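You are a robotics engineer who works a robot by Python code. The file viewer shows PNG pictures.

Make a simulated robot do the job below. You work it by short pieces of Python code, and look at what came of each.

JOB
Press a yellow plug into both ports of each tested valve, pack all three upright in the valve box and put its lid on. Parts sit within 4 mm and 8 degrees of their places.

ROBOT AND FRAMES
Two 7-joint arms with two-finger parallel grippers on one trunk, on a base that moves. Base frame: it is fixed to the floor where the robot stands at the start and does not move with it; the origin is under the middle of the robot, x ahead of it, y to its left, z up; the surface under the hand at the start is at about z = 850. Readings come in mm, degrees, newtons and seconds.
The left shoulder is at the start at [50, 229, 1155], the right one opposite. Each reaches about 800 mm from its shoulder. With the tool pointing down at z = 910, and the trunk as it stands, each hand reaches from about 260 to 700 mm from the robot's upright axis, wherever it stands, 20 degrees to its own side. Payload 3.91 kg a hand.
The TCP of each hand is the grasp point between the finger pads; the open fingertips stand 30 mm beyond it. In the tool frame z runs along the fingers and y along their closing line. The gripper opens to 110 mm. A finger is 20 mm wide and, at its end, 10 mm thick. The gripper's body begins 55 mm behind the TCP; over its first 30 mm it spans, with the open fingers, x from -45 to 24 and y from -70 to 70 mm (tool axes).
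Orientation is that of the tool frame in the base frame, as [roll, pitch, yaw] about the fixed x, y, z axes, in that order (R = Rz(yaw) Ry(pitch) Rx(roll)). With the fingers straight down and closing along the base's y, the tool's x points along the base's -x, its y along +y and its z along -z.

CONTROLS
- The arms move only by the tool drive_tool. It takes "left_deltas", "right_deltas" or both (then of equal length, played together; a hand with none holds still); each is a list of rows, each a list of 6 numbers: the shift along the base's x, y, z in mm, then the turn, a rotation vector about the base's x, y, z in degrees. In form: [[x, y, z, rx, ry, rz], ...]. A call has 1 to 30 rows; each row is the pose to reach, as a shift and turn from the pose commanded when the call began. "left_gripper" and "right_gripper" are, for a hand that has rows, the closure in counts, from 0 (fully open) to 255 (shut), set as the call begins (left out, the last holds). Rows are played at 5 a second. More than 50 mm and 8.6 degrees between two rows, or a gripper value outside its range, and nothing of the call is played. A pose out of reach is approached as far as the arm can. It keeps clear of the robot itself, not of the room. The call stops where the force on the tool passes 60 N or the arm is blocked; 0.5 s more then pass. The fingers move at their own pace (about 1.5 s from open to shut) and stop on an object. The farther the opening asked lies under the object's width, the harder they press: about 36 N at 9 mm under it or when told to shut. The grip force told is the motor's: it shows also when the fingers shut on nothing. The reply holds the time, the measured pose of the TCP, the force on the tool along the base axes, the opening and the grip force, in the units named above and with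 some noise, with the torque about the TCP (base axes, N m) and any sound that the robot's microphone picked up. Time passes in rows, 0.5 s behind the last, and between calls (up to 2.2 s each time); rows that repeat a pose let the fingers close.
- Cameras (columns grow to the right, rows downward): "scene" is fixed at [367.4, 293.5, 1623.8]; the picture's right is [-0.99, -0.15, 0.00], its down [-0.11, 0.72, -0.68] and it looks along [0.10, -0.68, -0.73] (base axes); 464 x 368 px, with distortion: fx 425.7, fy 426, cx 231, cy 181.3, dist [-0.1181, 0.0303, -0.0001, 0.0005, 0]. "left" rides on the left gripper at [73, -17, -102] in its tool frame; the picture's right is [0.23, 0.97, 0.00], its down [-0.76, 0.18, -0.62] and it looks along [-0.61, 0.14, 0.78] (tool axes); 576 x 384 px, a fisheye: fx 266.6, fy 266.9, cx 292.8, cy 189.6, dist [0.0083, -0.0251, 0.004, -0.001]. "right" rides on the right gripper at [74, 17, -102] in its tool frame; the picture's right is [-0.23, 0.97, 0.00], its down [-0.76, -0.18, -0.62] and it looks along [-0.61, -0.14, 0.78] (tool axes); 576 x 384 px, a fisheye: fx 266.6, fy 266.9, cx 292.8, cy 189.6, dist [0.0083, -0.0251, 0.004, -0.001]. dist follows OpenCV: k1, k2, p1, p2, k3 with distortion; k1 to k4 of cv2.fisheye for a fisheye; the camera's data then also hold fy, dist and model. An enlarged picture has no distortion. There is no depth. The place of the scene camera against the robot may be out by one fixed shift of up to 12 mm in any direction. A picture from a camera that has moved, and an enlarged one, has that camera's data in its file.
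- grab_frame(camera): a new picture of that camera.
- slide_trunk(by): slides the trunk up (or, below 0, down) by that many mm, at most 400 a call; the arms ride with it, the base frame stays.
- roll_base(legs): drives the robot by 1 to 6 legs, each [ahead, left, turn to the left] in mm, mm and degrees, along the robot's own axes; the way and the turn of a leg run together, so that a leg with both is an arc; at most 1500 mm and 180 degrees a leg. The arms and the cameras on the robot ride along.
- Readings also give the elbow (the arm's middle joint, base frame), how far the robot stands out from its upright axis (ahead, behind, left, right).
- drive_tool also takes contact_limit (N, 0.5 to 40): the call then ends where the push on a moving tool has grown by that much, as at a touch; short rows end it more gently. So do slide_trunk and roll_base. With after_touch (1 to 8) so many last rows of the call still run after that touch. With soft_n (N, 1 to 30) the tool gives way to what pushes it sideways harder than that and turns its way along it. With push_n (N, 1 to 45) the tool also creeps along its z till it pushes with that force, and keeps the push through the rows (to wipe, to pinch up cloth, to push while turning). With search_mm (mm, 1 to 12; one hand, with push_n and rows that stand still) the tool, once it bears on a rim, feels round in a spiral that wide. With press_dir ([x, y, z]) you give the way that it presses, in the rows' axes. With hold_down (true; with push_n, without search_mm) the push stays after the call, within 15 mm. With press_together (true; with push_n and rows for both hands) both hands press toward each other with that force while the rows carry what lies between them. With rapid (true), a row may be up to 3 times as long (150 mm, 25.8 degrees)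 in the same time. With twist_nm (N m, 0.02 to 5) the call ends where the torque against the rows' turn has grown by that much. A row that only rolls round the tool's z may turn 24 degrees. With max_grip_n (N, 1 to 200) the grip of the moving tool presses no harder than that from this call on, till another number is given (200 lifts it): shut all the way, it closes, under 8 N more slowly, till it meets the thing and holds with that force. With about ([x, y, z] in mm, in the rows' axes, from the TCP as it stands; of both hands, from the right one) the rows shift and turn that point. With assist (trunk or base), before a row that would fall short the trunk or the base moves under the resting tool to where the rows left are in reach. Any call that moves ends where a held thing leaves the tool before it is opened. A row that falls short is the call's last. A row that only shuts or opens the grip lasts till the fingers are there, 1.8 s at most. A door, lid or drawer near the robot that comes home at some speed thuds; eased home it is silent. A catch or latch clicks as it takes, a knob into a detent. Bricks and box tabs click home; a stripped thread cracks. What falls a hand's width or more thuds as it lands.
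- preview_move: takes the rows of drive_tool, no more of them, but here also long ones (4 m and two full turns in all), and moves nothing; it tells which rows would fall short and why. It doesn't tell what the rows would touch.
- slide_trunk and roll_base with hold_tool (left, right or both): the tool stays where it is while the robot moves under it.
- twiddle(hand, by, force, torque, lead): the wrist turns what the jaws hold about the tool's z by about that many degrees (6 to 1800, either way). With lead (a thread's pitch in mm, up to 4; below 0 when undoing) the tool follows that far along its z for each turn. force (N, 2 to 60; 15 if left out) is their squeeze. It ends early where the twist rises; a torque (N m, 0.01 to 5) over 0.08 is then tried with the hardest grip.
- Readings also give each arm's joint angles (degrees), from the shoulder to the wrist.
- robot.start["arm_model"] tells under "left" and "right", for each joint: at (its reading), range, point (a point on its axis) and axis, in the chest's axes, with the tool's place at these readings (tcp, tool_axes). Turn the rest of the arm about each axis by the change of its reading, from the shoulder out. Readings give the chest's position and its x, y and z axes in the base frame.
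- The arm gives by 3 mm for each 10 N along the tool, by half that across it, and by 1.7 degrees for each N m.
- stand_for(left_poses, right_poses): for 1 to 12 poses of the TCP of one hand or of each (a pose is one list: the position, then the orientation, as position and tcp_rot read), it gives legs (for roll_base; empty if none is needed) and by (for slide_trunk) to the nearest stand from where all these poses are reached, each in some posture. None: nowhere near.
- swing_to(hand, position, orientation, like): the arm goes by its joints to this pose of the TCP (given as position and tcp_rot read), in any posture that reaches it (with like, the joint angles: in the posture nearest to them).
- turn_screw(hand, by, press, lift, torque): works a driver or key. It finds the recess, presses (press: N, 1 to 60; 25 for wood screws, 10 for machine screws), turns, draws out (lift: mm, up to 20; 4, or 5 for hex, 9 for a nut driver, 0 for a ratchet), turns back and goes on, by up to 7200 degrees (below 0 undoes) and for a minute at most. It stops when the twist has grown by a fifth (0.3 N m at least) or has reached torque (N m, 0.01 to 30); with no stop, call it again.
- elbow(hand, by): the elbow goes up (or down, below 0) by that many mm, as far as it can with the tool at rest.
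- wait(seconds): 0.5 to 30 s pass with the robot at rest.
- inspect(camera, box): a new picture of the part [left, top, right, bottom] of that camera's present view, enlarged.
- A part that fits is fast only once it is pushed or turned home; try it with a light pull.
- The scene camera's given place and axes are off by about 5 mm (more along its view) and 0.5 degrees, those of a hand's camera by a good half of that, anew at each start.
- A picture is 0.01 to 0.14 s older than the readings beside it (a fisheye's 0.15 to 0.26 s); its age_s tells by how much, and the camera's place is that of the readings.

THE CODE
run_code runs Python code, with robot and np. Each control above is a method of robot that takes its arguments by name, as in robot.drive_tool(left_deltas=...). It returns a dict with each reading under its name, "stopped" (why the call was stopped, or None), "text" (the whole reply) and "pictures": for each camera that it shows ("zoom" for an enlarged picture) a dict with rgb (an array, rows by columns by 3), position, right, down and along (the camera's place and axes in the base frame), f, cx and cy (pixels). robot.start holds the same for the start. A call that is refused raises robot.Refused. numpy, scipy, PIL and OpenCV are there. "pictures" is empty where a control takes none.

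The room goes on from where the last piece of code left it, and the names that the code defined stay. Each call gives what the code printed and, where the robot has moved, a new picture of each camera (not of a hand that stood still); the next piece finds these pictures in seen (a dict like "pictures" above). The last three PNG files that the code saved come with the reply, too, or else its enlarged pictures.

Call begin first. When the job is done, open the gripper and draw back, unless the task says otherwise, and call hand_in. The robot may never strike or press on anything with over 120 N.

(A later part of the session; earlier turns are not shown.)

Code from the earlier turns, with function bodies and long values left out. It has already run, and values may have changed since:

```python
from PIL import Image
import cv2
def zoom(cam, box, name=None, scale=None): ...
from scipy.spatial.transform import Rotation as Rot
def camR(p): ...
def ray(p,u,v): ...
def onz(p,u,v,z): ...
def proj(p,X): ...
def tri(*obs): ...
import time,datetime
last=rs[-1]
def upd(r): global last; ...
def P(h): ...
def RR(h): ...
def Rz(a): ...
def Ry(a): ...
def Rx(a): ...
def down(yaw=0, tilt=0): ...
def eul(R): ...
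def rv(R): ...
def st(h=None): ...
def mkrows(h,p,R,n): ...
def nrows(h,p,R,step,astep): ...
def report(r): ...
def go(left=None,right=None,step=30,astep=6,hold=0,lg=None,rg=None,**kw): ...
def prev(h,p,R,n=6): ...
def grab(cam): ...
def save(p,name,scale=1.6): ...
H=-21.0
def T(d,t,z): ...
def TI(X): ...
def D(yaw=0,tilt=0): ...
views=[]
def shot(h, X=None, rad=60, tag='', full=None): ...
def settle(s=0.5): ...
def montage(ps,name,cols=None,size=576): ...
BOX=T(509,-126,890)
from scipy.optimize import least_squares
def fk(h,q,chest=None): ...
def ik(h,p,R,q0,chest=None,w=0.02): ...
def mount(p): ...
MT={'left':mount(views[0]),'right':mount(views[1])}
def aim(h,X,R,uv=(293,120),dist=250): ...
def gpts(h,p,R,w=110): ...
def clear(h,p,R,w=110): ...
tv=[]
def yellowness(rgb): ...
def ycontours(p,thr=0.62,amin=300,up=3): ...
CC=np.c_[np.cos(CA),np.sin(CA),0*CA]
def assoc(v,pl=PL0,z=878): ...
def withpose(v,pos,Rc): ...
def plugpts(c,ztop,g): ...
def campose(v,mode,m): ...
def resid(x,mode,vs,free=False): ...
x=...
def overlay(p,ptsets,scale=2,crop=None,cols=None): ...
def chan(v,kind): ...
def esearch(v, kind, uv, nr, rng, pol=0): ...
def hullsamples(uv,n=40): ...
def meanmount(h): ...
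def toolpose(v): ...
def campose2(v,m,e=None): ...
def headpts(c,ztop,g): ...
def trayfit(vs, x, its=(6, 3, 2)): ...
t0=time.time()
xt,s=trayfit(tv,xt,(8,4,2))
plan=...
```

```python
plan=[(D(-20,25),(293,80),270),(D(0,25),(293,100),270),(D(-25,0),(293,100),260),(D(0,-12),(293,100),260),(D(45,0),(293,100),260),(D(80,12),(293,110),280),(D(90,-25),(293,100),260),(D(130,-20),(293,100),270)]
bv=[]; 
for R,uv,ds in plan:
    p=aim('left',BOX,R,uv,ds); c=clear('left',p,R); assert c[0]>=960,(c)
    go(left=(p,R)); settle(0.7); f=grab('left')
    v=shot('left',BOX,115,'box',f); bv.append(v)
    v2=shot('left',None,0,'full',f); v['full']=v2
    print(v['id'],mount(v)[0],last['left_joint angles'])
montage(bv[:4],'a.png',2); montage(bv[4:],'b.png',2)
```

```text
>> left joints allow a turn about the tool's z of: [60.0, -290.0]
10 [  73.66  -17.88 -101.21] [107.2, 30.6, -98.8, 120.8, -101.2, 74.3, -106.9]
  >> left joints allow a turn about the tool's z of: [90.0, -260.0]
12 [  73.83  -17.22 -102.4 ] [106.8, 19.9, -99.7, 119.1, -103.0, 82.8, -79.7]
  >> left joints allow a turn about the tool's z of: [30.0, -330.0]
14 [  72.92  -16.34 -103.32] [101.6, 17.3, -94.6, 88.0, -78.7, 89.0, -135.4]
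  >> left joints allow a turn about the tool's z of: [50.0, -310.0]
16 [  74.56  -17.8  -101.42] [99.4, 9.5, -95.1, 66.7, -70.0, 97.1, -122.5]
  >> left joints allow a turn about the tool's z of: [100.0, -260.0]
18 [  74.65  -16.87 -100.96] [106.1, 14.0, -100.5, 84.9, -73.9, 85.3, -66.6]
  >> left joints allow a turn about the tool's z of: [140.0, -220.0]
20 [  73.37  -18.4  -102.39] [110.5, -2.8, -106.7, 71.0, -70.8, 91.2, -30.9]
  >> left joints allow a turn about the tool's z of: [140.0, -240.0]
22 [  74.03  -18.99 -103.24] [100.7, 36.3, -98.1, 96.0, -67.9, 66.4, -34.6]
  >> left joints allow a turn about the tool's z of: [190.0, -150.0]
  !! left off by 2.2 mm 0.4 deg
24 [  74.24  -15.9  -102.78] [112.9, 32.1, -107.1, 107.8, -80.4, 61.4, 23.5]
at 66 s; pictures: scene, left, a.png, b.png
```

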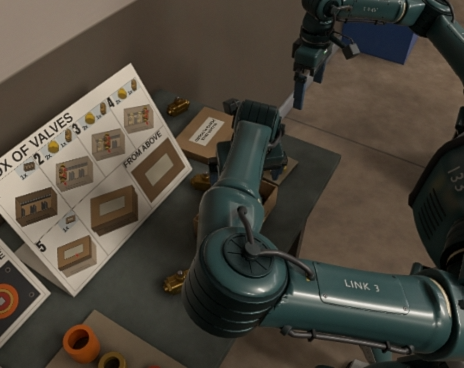

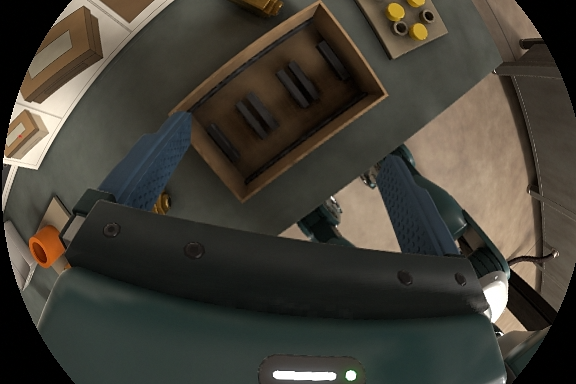

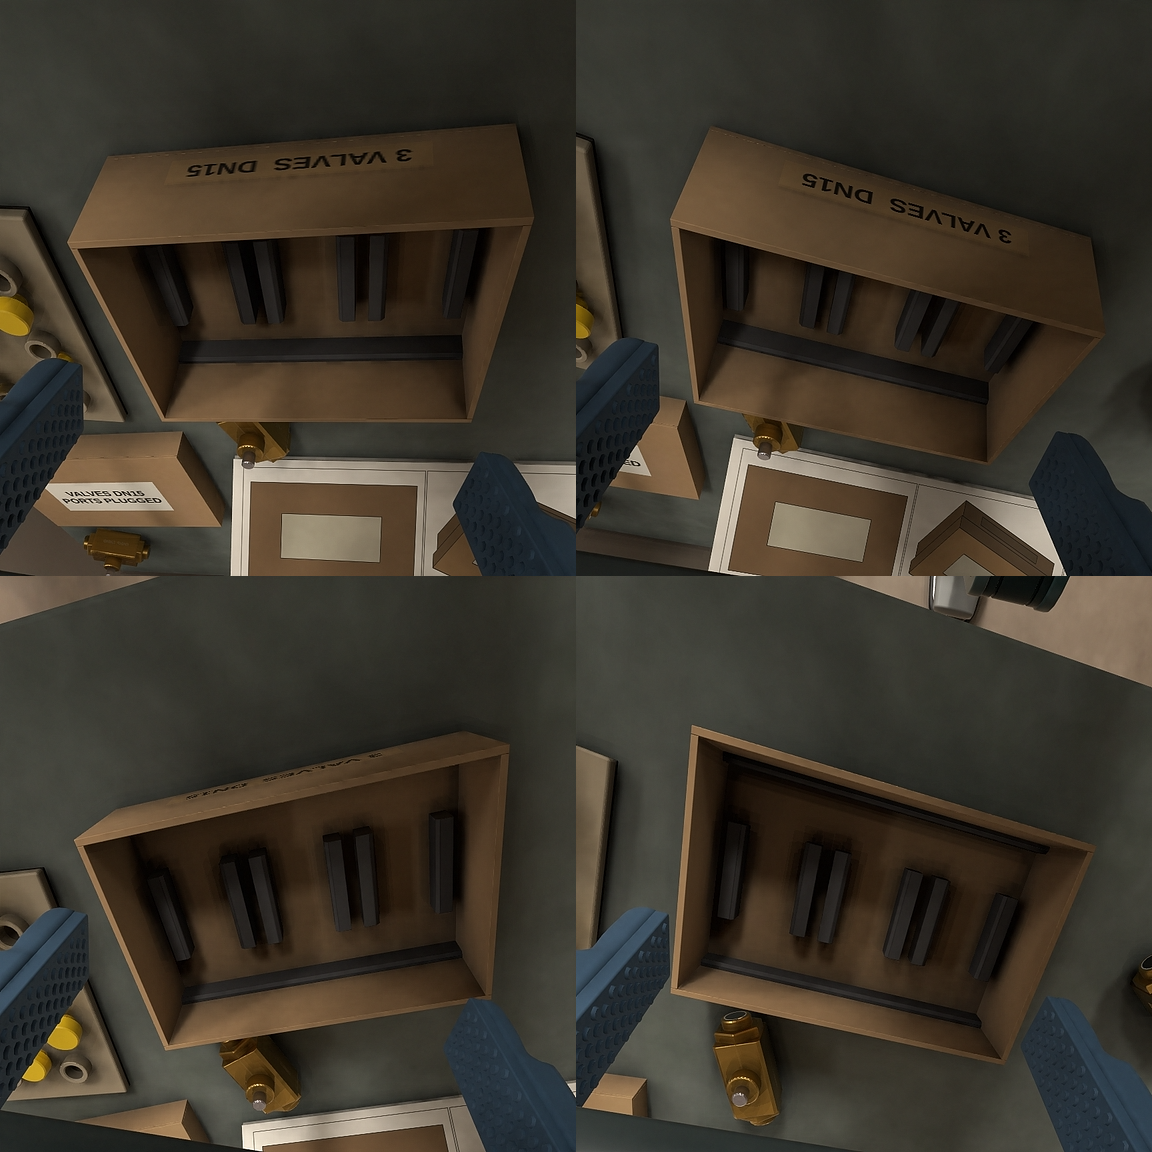

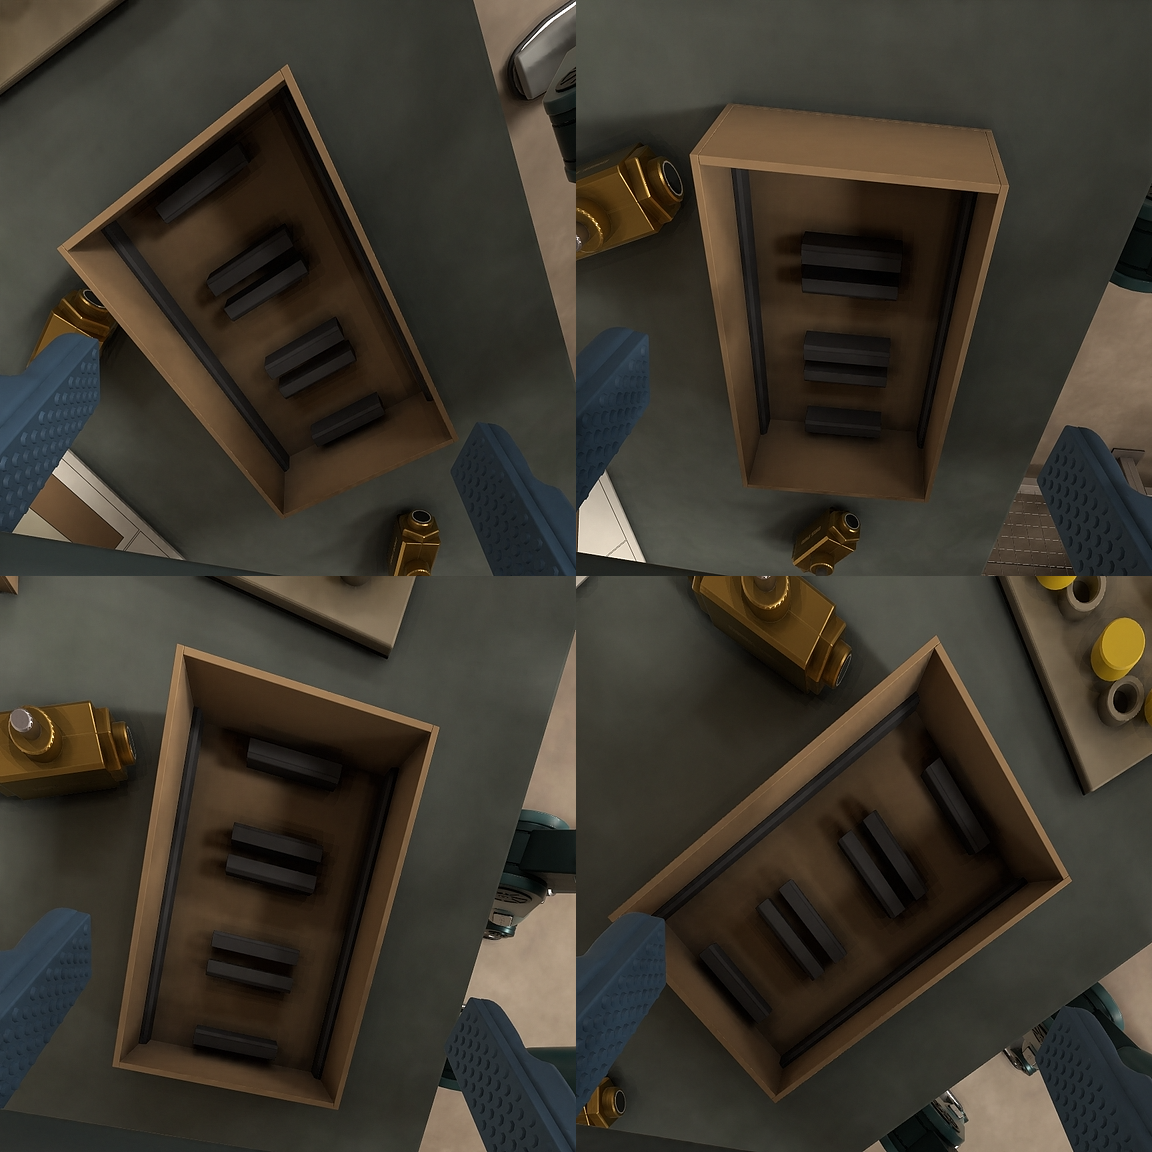

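```python
MT['left']=meanmount('left'); print(MT['left'][0],[v['rgb'].shape for v in bv])
clk=[[(68,243),(533,217),(471,421),(163,421)],[(95,219),(529,333),(414,462),(118,403)],[(75,265),(509,170),(493,422),(165,474)],[(116,149),(517,271),(427,486),(95,418)],[(287,65),(456,439),(283,516),(58,249)],[(432,186),(352,502),(171,487),(115,155)],[(439,152),(337,533),(113,490),(178,68)],[(495,304),(201,526),(32,341),(360,60)]]
SQ=np.array([[-1,-1],[-1,1],[1,1],[1,-1]])
def boxc(b,z,inset=0):
    c=T(b[0],b[1],0); return (np.c_[SQ*[b[3]/2-inset,b[4]/2-inset],np.zeros(4)]@Rz(H+b[2]).T)+c+[0,0,z]
def f(x):
    o=[]
    for k,v in enumerate(bv):
        q=campose2(v,x[:6],x[12+6*k:18+6*k]); o.append((proj(q,boxc(x[6:11],x[11]))-clk[k]).ravel()/0.8)
    E=x[12:].reshape(-1,6)
    return np.concatenate(o+[(E[:,:3]/0.5).ravel(),(E[:,3:]/0.07).ravel(),x[:3]/4,x[3:6]/0.5])
s=least_squares(f,np.r_[np.zeros(6),509,-126,0,105,170,910,np.zeros(48)],loss='soft_l1'); xb=s.x
print(xb[:12],np.sqrt(np.mean(s.fun**2))); print('sd',np.sqrt(np.diag(np.linalg.inv(s.jac.T@s.jac)))[:12]); print(xb[12:].reshape(-1,6))
bq=[campose2(v,xb[:6],xb[12+6*k:18+6*k]) for k,v in enumerate(bv)]
print('bottom NR',[TI(tri((bq[0],108,156),(bq[1],136,127),(bq[5],416,130))[0])],tri((bq[0],108,156),(bq[1],136,127),(bq[5],416,130))[1])
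print('bottom NL',[TI(tri((bq[0],516,125),(bq[1],515,237),(bq[2],466,156))[0])])
```

```text
[  73.88  -17.44 -102.29] [(576, 576, 3), (576, 576, 3), (576, 576, 3), (576, 576, 3), (576, 576, 3), (576, 576, 3), (576, 576, 3), (576, 576, 3)]
[  -2.16    1.33    0.6     0.09    0.13    0.1   517.28 -118.48   -1.11  113.03  178.45  911.54] 0.8567746922098407
sd [1.33 0.93 3.28 0.14 0.25 0.26 0.32 0.34 0.33 1.49 2.35 0.85]
[[-0.14 -0.21  0.08  0.    0.01 -0.06]
 [-0.06 -0.35 -0.13  0.   -0.   -0.03]
 [-0.04  0.07 -0.32  0.    0.01  0.01]
 [ 0.16  1.16  0.6   0.05 -0.01  0.02]
 [ 0.35  0.22  0.41  0.02 -0.02 -0.01]
 [-0.07 -0.2  -0.16 -0.02  0.   -0.01]
 [-0.08 -0.23 -0.46  0.    0.01  0.06]
 [-0.05  0.14  0.1  -0.    0.   -0.  ]]
bottom NR [array([ 458.63, -206.18,  849.45])] [0.16, 0.57, 0.6]
bottom NL [array([462.99, -27.03, 848.35])]
at 66 s; pictures: none, as the robot has not moved
```

```python
go(left=(T(470,0,1060),D(0,0)),right=(T(470,-330,1060),D(0,0)))
def grip(h,c,n=2,**kw):
    r=upd(robot.drive_tool(**{h+'_deltas':[[0]*6]*n,h+'_gripper':c},**kw)); report(r); return r
fv={}
for c in (0,130,200,255):
    r=upd(robot.drive_tool(left_deltas=[[0]*6]*3,right_deltas=[[0]*6]*3,left_gripper=c,right_gripper=c,max_grip_n=200)); settle(1.0)
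    print(c,last['left_width'],last['right_width'],last['left_grasp_force'],last['right_grasp_force'])
    for h in('left','right'):
        w=last[h+'_width']; f=grab(h)
        for sgn in ((-1,1) if c<200 else (0,)):
            v=shot(h,P(h)+RR(h)@np.array([0,sgn*(w/2+2),18]),28,'finger',f); v['w']=w; fv[h,c,sgn]=v
montage([fv['left',c,s] for c,s in [(0,-1),(0,1),(130,-1),(130,1),(200,0),(255,0)]],'a.png',3)
montage([fv['right',c,s] for c,s in [(0,-1),(0,1),(130,-1),(130,1),(200,0),(255,0)]],'b.png',3)
```

```text
>> left joints allow a turn about the tool's z of: [50.0, -310.0] | right joints allow a turn about the tool's z of: [290.0, -50.0]
  !! left off by 2.6 mm 0.5 deg
  !! right off by 2.2 mm 0.4 deg
0 110.1 110.1 0.0 0.1
130 54.3 53.8 0.0 0.0
200 23.4 23.7 0.0 0.0
255 0.2 0.1 25.9 27.7
at 80 s; pictures: scene, right, left, a.png, b.png
```

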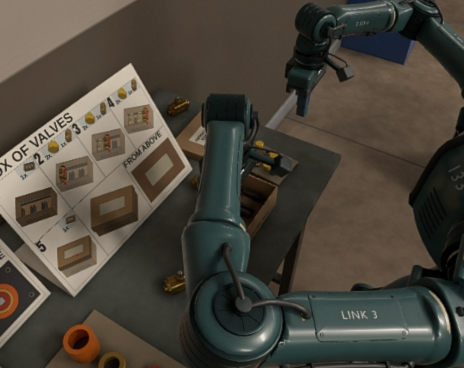

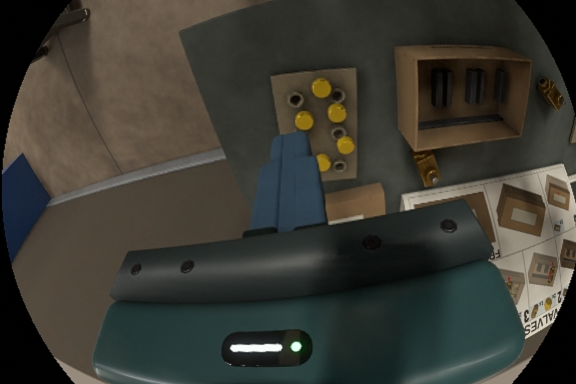

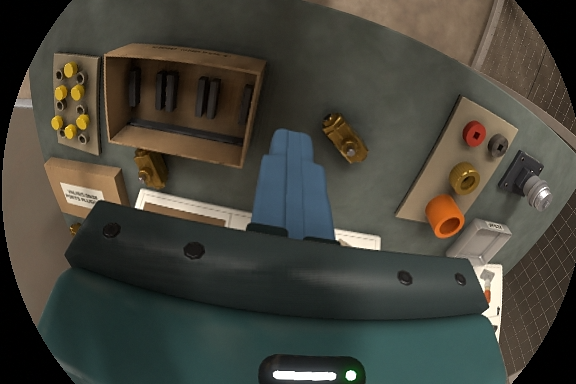

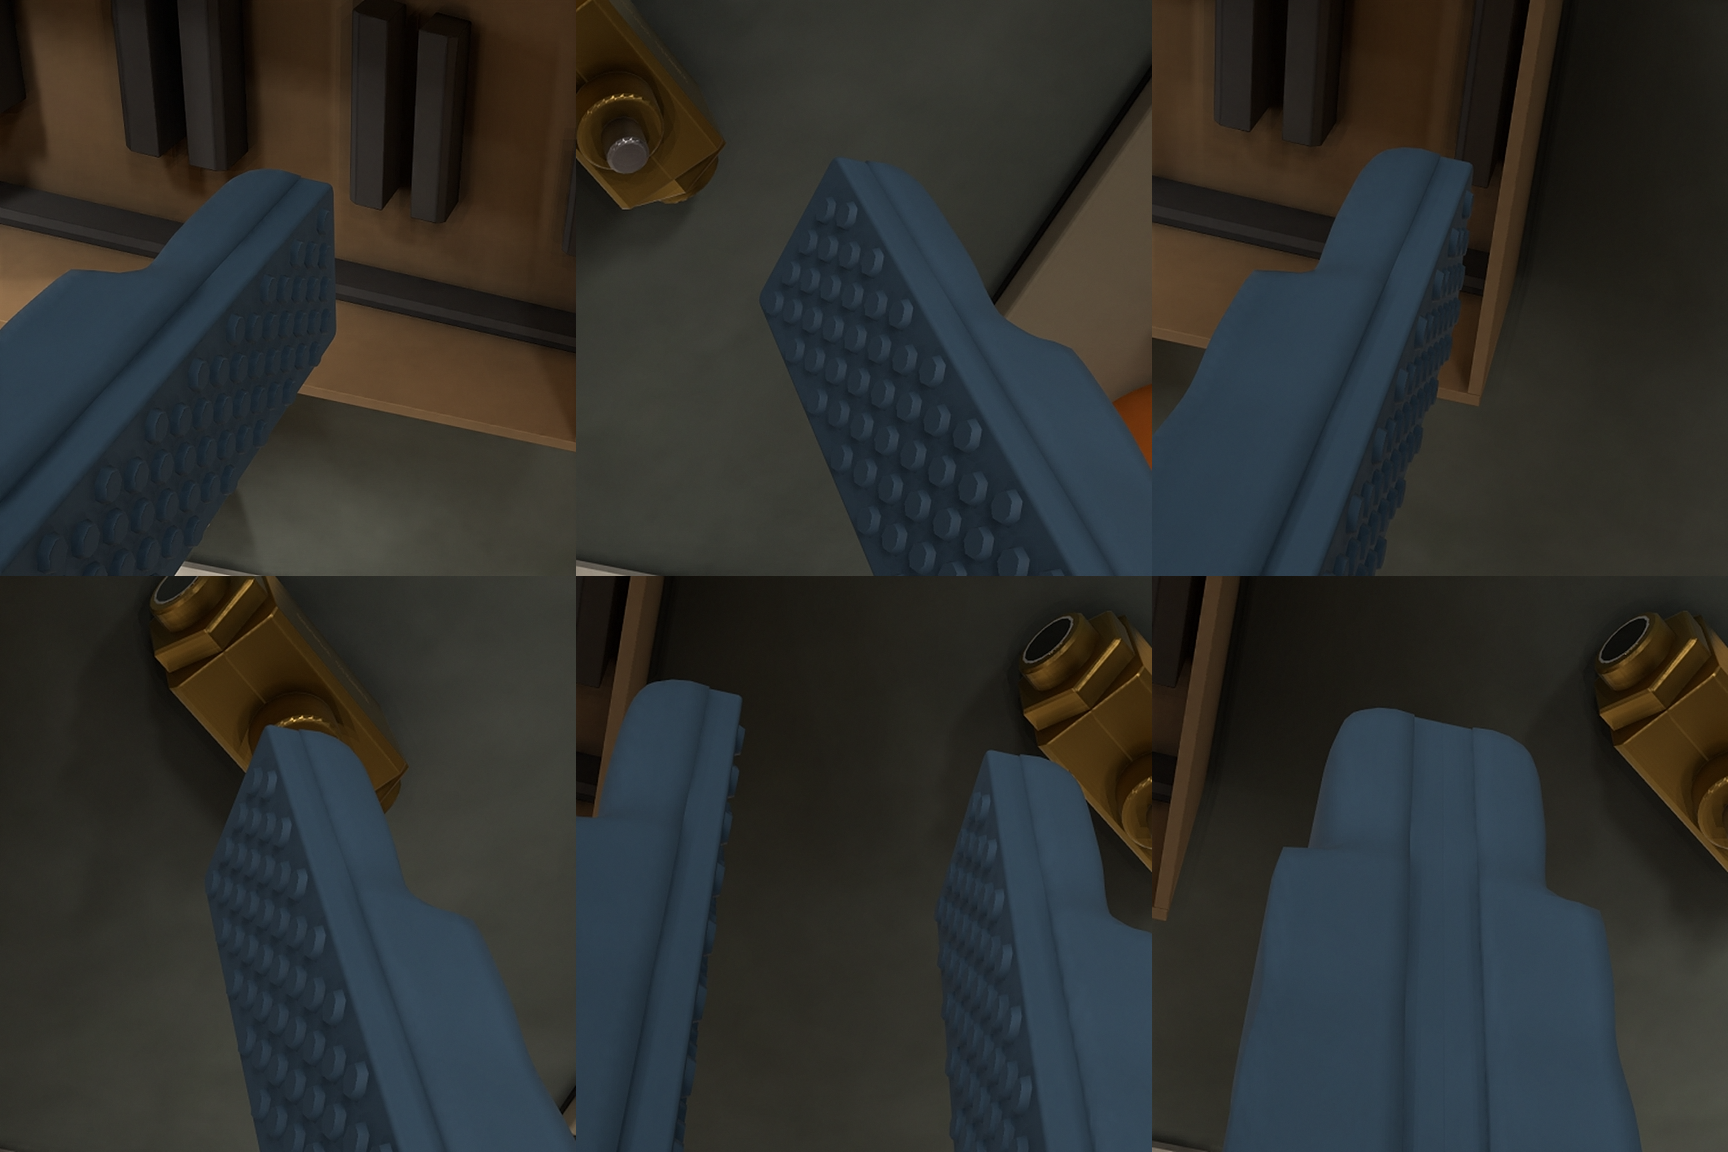

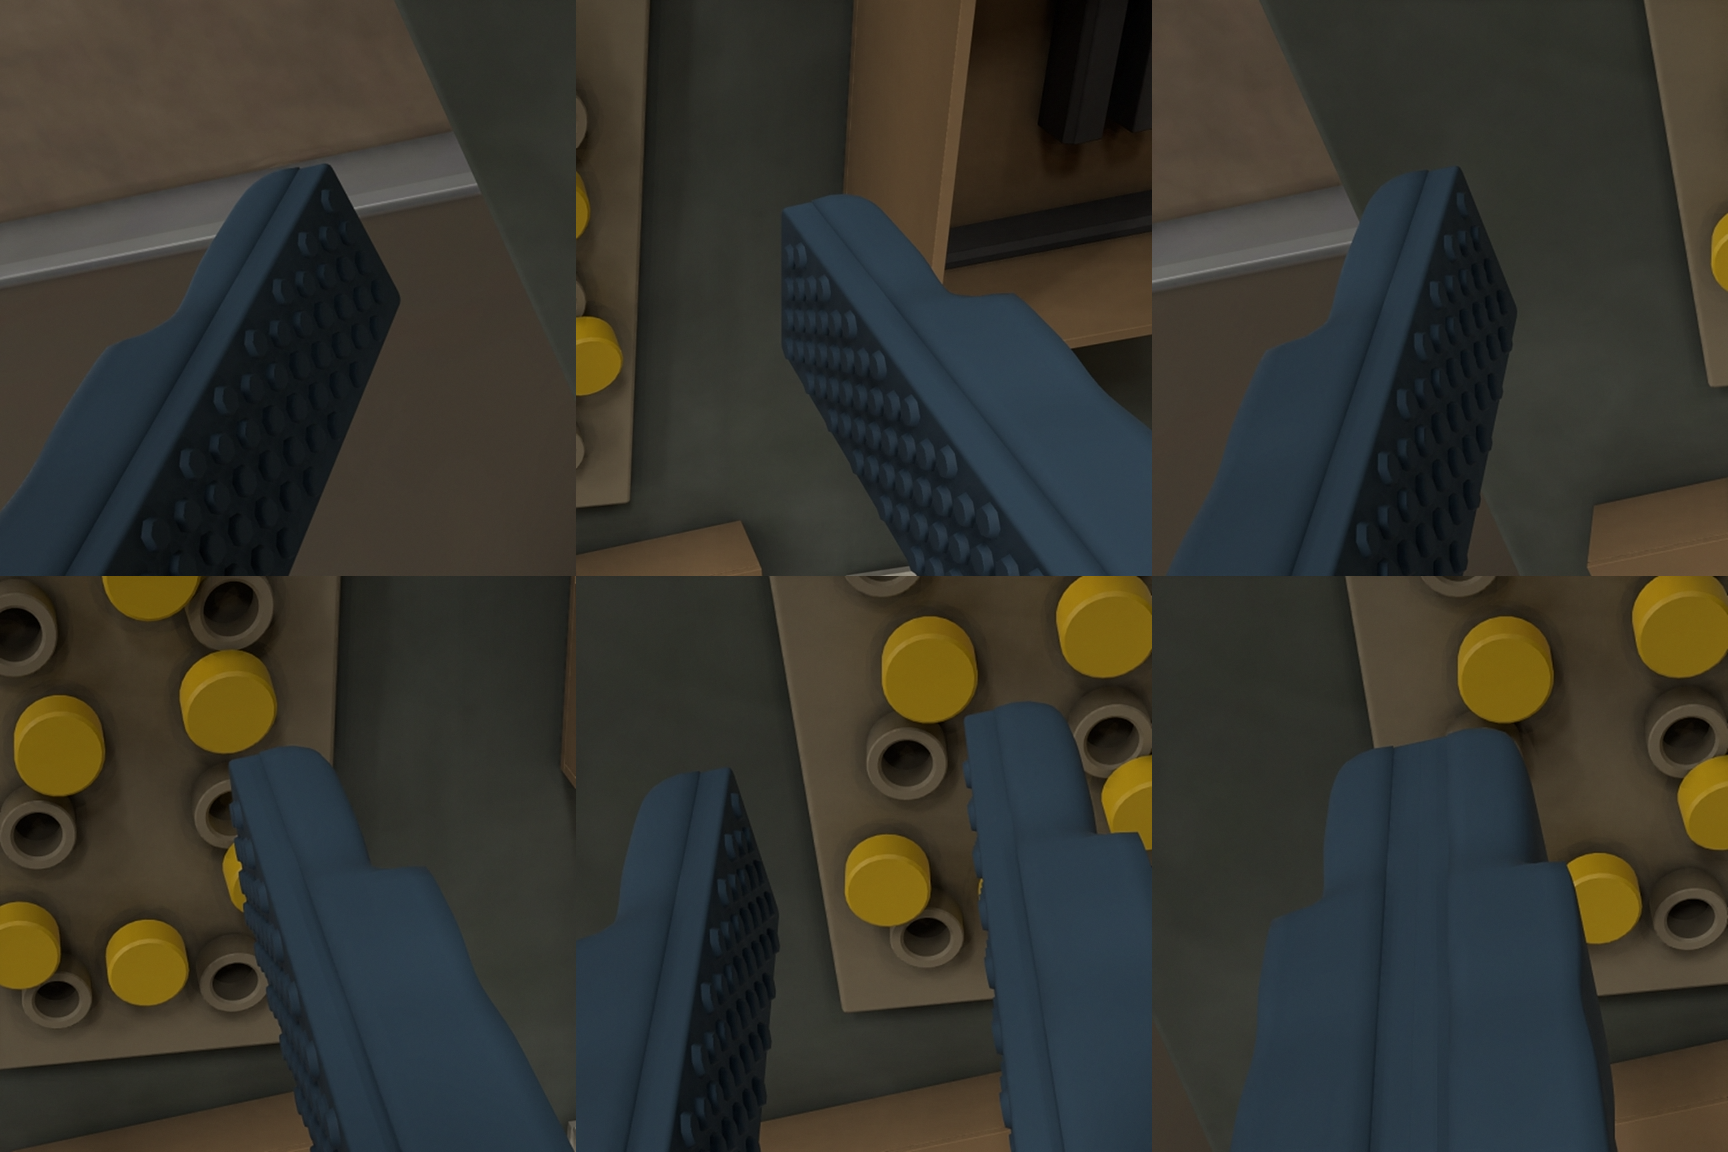

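```python
FO={'left':[(0,-1,-1,1,332,184),(0,-1,-1,-1,335,333),(0,1,1,1,261,157),(0,1,1,-1,184,300),(130,-1,-1,1,320,162),(130,1,1,1,270,149),(130,1,1,-1,206,309),(200,0,-1,1,166,119),(200,0,1,1,413,174),(200,0,1,-1,360,339)],
'right':[(0,-1,-1,1,328,164),(0,-1,-1,-1,401,300),(0,1,1,1,206,208),(0,1,1,-1,206,352),(130,-1,-1,1,307,167),(130,-1,-1,-1,365,312),(130,1,1,1,229,184),(200,0,-1,1,155,192),(200,0,-1,-1,202,339),(200,0,1,1,389,140)]}
def toolcam(v,m):
    t,Rc=MT[v['hand']]; return withpose(v,t+m[:3],Rc@Rot.from_rotvec(m[3:],degrees=True).as_matrix())
def fres(h,m,hw,dy,zt=30):
    o=[]
    for c,k,sy,sx,u,vv in FO[h]:
        v=fv[h,c,k]; w={0:110.0,130:54.0,200:23.7}[c]
        o.append(proj(toolcam(v,m),[sx*hw,sy*(w/2+dy),zt])-[u,vv])
    return np.concatenate(o)/1.5
CovL=np.linalg.inv(s.jac.T@s.jac)[:6,:6]; mL0=xb[:6].copy()
xt,s2=trayfit(tv,xt,(2,)); CovR=np.linalg.inv(s2.jac.T@s2.jac)[:6,:6]; mR0=xt[:6].copy()
WL=np.linalg.cholesky(np.linalg.inv(CovL)).T; WR=np.linalg.cholesky(np.linalg.inv(CovR)).T
def f(x): return np.r_[fres('left',x[:6],x[12],x[13],x[14]),fres('right',x[6:12],x[12],x[13],x[14]),WL@(x[:6]-mL0),WR@(x[6:12]-mR0),(x[14]-30)/0.3]
s3=least_squares(f,np.r_[mL0,mR0,10,0,30]); print(s3.x); print(s3.fun); print(np.sqrt(np.diag(np.linalg.inv(s3.jac.T@s3.jac))))
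```

```text
med px 0.23359538399313617 1526
[-3.74  2.7   5.15  0.15  0.07 -0.25  2.42  0.73 -1.85 -0.4  -0.11  0.01  9.84  0.88 29.99]
[-0.69 -0.67 -0.72  1.82  0.86  0.32 -0.22  1.51  1.82  0.99 -1.76 -0.13 -1.46 -1.36 -0.86  0.36  1.45  0.33  2.07 -3.04  0.11 -0.88  0.48  0.13 -0.19  0.55
 -0.31 -1.07 -1.   -0.98 -0.13  1.02  0.61  0.78 -0.48 -0.75  0.82  0.75 -0.35  0.56  0.23  1.04  1.41  0.46 -1.37 -1.37 -0.05 -0.85  0.13  0.09  0.33  0.34
 -0.05]
[0.31 0.31 0.43 0.11 0.11 0.07 0.24 0.23 0.43 0.06 0.08 0.06 0.05 0.08 0.28]
at 80 s; pictures: none, as the robot has not moved
```

```python
MC={'left':s3.x[:6].copy(),'right':s3.x[6:12].copy()}
def cam(v): return campose2(v,MC[v['hand']],v.get('e'))
def tcam(v): return toolcam(v,MC[v['hand']])
def f(x):
    o=[]
    for k,v in enumerate(bv):
        q=campose2(v,MC['left'],x[6+6*k:12+6*k]); o.append((proj(q,boxc(x[:5],x[5]))-clk[k]).ravel()/0.8)
    E=x[6:].reshape(-1,6)
    return np.concatenate(o+[(E[:,:3]/0.5).ravel(),(E[:,3:]/0.07).ravel()])
s=least_squares(f,xb[6:],loss='soft_l1'); B=s.x[:6].copy(); print(B,np.sqrt(np.mean(s.fun**2)))
for k,v in enumerate(bv): v['e']=s.x[6+6*k:12+6*k]; v['full']['e']=v['e']
bq=[cam(v) for v in bv]
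def BX(x,y,z): return T(B[0],B[1],0)+Rz(H+B[2])@np.array([x,y,z],float)
def BI(X): return (np.array(X)-T(B[0],B[1],0))@Rz(H+B[2])
print('bottom',BI(tri((bq[0],108,156),(bq[1],136,127),(bq[5],416,130))[0]),BI(tri((bq[0],516,125),(bq[1],515,237),(bq[2],466,156))[0]))
def bright(v,g=0.55,sc=2):
    im=(255*(v['rgb']/255.)**g).astype(np.uint8); return cv2.resize(im,None,fx=sc,fy=sc,interpolation=cv2.INTER_CUBIC)
Image.fromarray(bright(bv[3])).save('a.png');Image.fromarray(bright(bv[1])).save('b.png');Image.fromarray(bright(bv[5])).save('c.png')
```

```text
[ 516.94 -118.56   -0.82  110.83  175.01  911.34] 0.9086980583764966
bottom [-55.79 -87.31 850.42] [-54.91  88.46 849.2 ]
at 80 s; pictures: a.png, b.png, c.png
```

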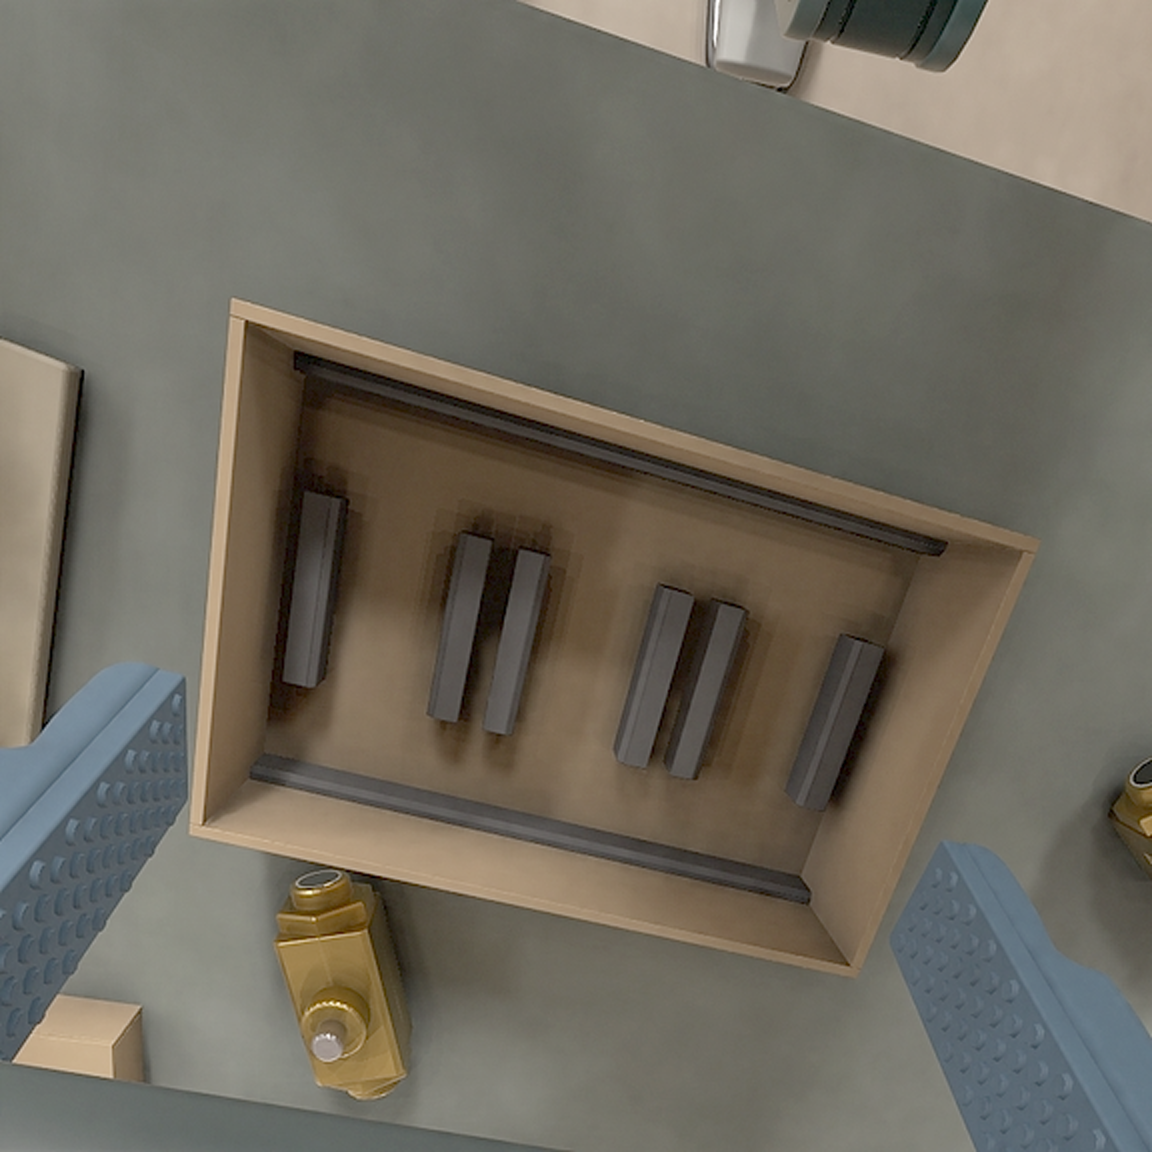

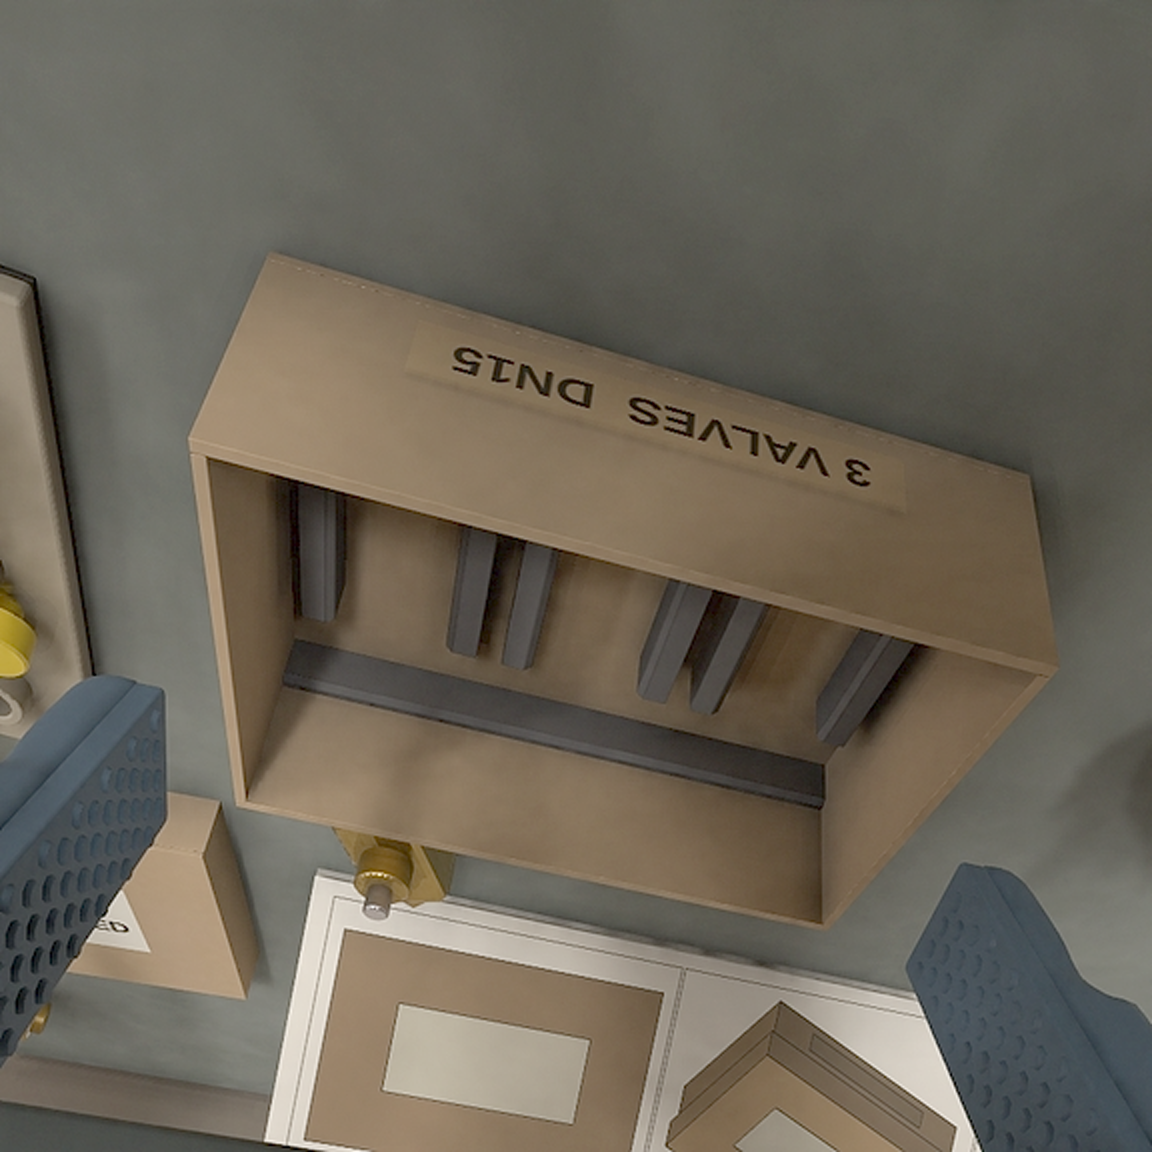

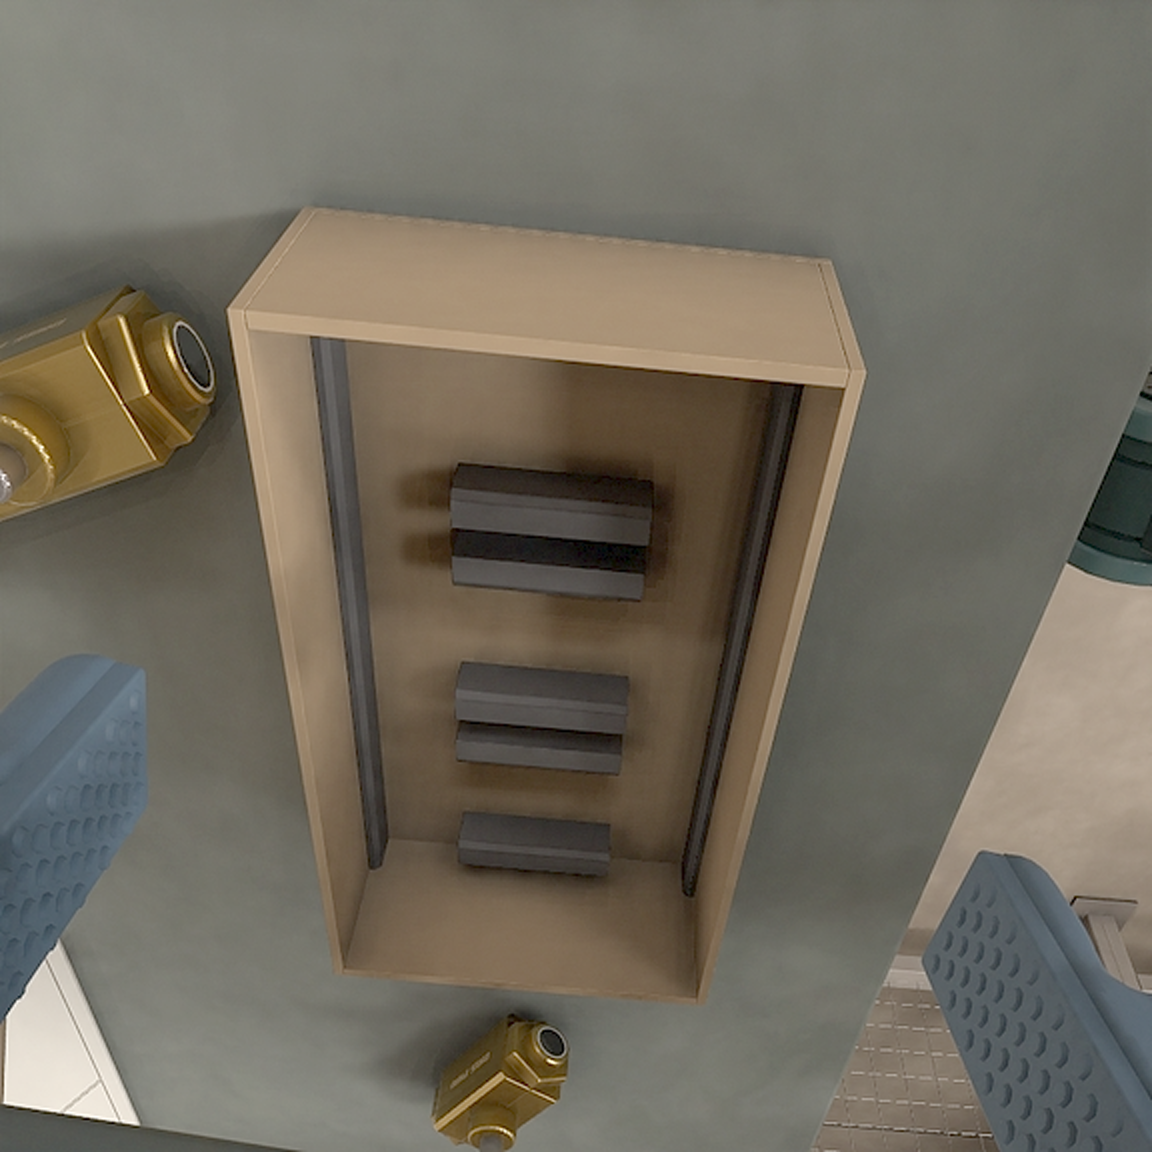

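```python
def t2(*obs):
    X,e=tri(*[(q,(u+.5)/2-.5,(v+.5)/2-.5) for q,u,v in obs]); return BI(X),e
A_,B_,C_=bq[3],bq[1],bq[5]
print('rib2 far inner',t2((A_,458,722),(B_,476,657),(C_,451,527)))
print('rib2 near inner',t2((A_,491,538),(C_,650,543)))
print('rib3 far -',t2((A_,484,731),(B_,501,665),(C_,453,556)),'near -',t2((A_,519,548),(C_,645,572)))
print('rib3 far +',t2((A_,506,735),(B_,526,669),(C_,453,584)))
print('rib4 far +',t2((A_,646,768),(B_,666,703),(C_,457,718)),'near',t2((A_,693,594),(C_,628,733)))
print('rib5 far -',t2((A_,671,777),(B_,691,711),(C_,456,738)))
print('rib6 far +',t2((A_,822,809),(C_,458,862)),'near',t2((A_,884,644),(C_,609,875)))
print('rib4 base -',t2((A_,613,752),(C_,460,662)),BI(onz(C_,230,331,853)),BI(onz(C_,230,232,853)),BI(onz(C_,231,406,853)))
print('rail far',t2((A_,809,901),(B_,822,808),(C_,372,868)),t2((A_,250,778),(B_,281,685)))
print('rail base',BI(onz(B_,412,382,853)),BI(onz(B_,148,320,853)),BI(onz(C_,193,420,853)),BI(onz(C_,341,431,853)))
print('inner rim',BI(onz(A_,122.5,160,911.3)),BI(onz(A_,425,481,911.3)))
VA=T(545,79,872)
plan=[(D(30,20),(293,100),220),(D(30,-15),(293,100),220),(D(110,20),(293,100),220),(D(-40,20),(293,100),220)]
for R,uv,ds in plan:
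    p=aim('left',VA,R,uv,ds); q,e,m=ik('left',p,R,last['left_joint angles'])
    print(TI(p),clear('left',p,R),q,round(e,1),round(m))
```

```text
rib2 far inner (array([ 23.86, -30.86, 868.22]), [0.49, 0.23, 0.3])
rib2 near inner (array([-24.22, -31.21, 867.37]), [0.25, 0.25])
rib3 far - (array([ 24.02, -23.6 , 868.68]), [0.53, 0.34, 0.4]) near - (array([-23.77, -23.73, 867.35]), [0.15, 0.15])
rib3 far + (array([ 23.79, -16.79, 868.65]), [0.09, 0.14, 0.22])
rib4 far + (array([ 23.79,  23.96, 868.27]), [0.18, 0.21, 0.24]) near (array([-24.28,  23.39, 868.56]), [0.03, 0.03])
rib5 far - (array([ 24.59,  31.63, 867.84]), [0.3, 0.51, 0.7])
rib6 far + (array([ 23.93,  78.36, 868.19]), [0.65, 0.65]) near (array([-24.29,  78.47, 868.23]), [0.39, 0.39])
rib4 base - (array([ 24.72,  15.77, 852.92]), [0.02, 0.02]) [ 24.55  15.86 853.  ] [ 23.59 -39.14 853.  ] [ 24.86  71.   853.  ]
rail far (array([ 52.23,  84.63, 868.26]), [0.41, 0.21, 0.32]) (array([ 52.33, -84.82, 869.05]), [0.5, 0.5])
rail base [ 49.46  84.39 853.  ] [ 50.1  -84.37 853.  ] [ 50.49  85.99 853.  ] [-48.61  84.39 853.  ]
inner rim [-53.02 -84.64 911.3 ] [ 51.98  84.73 911.3 ]
[515.66  63.17 971.91] (940, 167) [ 100.3    45.37 -104.75  110.05 -105.84   82.26  -83.85] 0.0 33
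[570.5   94.83 972.95] (941, 122) [  94.86   35.98 -100.14   65.5   -70.6    92.9  -121.62] 0.0 22
[555.5   47.35 971.91] (940, 119) [ 102.01   24.15 -111.93   75.72  -82.41   95.19  -22.06] 0.0 20
[520.09 101.16 971.91] (940, 157) [ 101.23   60.49 -106.08  107.7   -90.06   62.59 -172.  ] 4.3 0
at 80 s; pictures: none, as the robot has not moved
```

```python
upd(robot.drive_tool(left_deltas=[[0]*6]*2,right_deltas=[[0]*6]*2,left_gripper=0,right_gripper=0))
plan=[(D(-30,20),(293,100),230),(D(30,25),(293,100),230),(D(30,-15),(293,100),220),(D(110,20),(293,100),230)]
av=[]
for R,uv,ds in plan:
    p=aim('left',VA,R,uv,ds); c=clear('left',p,R); assert c[0]>=938,(c)
    go(left=(p,R)); settle(0.7)
    v=shot('left',VA,52,'VA'); av.append(v)
Image.fromarray(np.vstack([np.hstack([bright(v,.7,1.5) for v in av[:2]]),np.hstack([bright(v,.7,1.5) for v in av[2:]])])).save('a.png')
```

```text
>> left joints allow a turn about the tool's z of: [10.0, -330.0]
  !! left off by 2.9 mm 0.6 deg
  >> left joints allow a turn about the tool's z of: [100.0, -270.0]
  >> left joints allow a turn about the tool's z of: [50.0, -300.0]
  >> left joints allow a turn about the tool's z of: [150.0, -190.0]
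  !! left off by 2.4 mm 0.3 deg
at 94 s; pictures: scene, right, left, a.png
```

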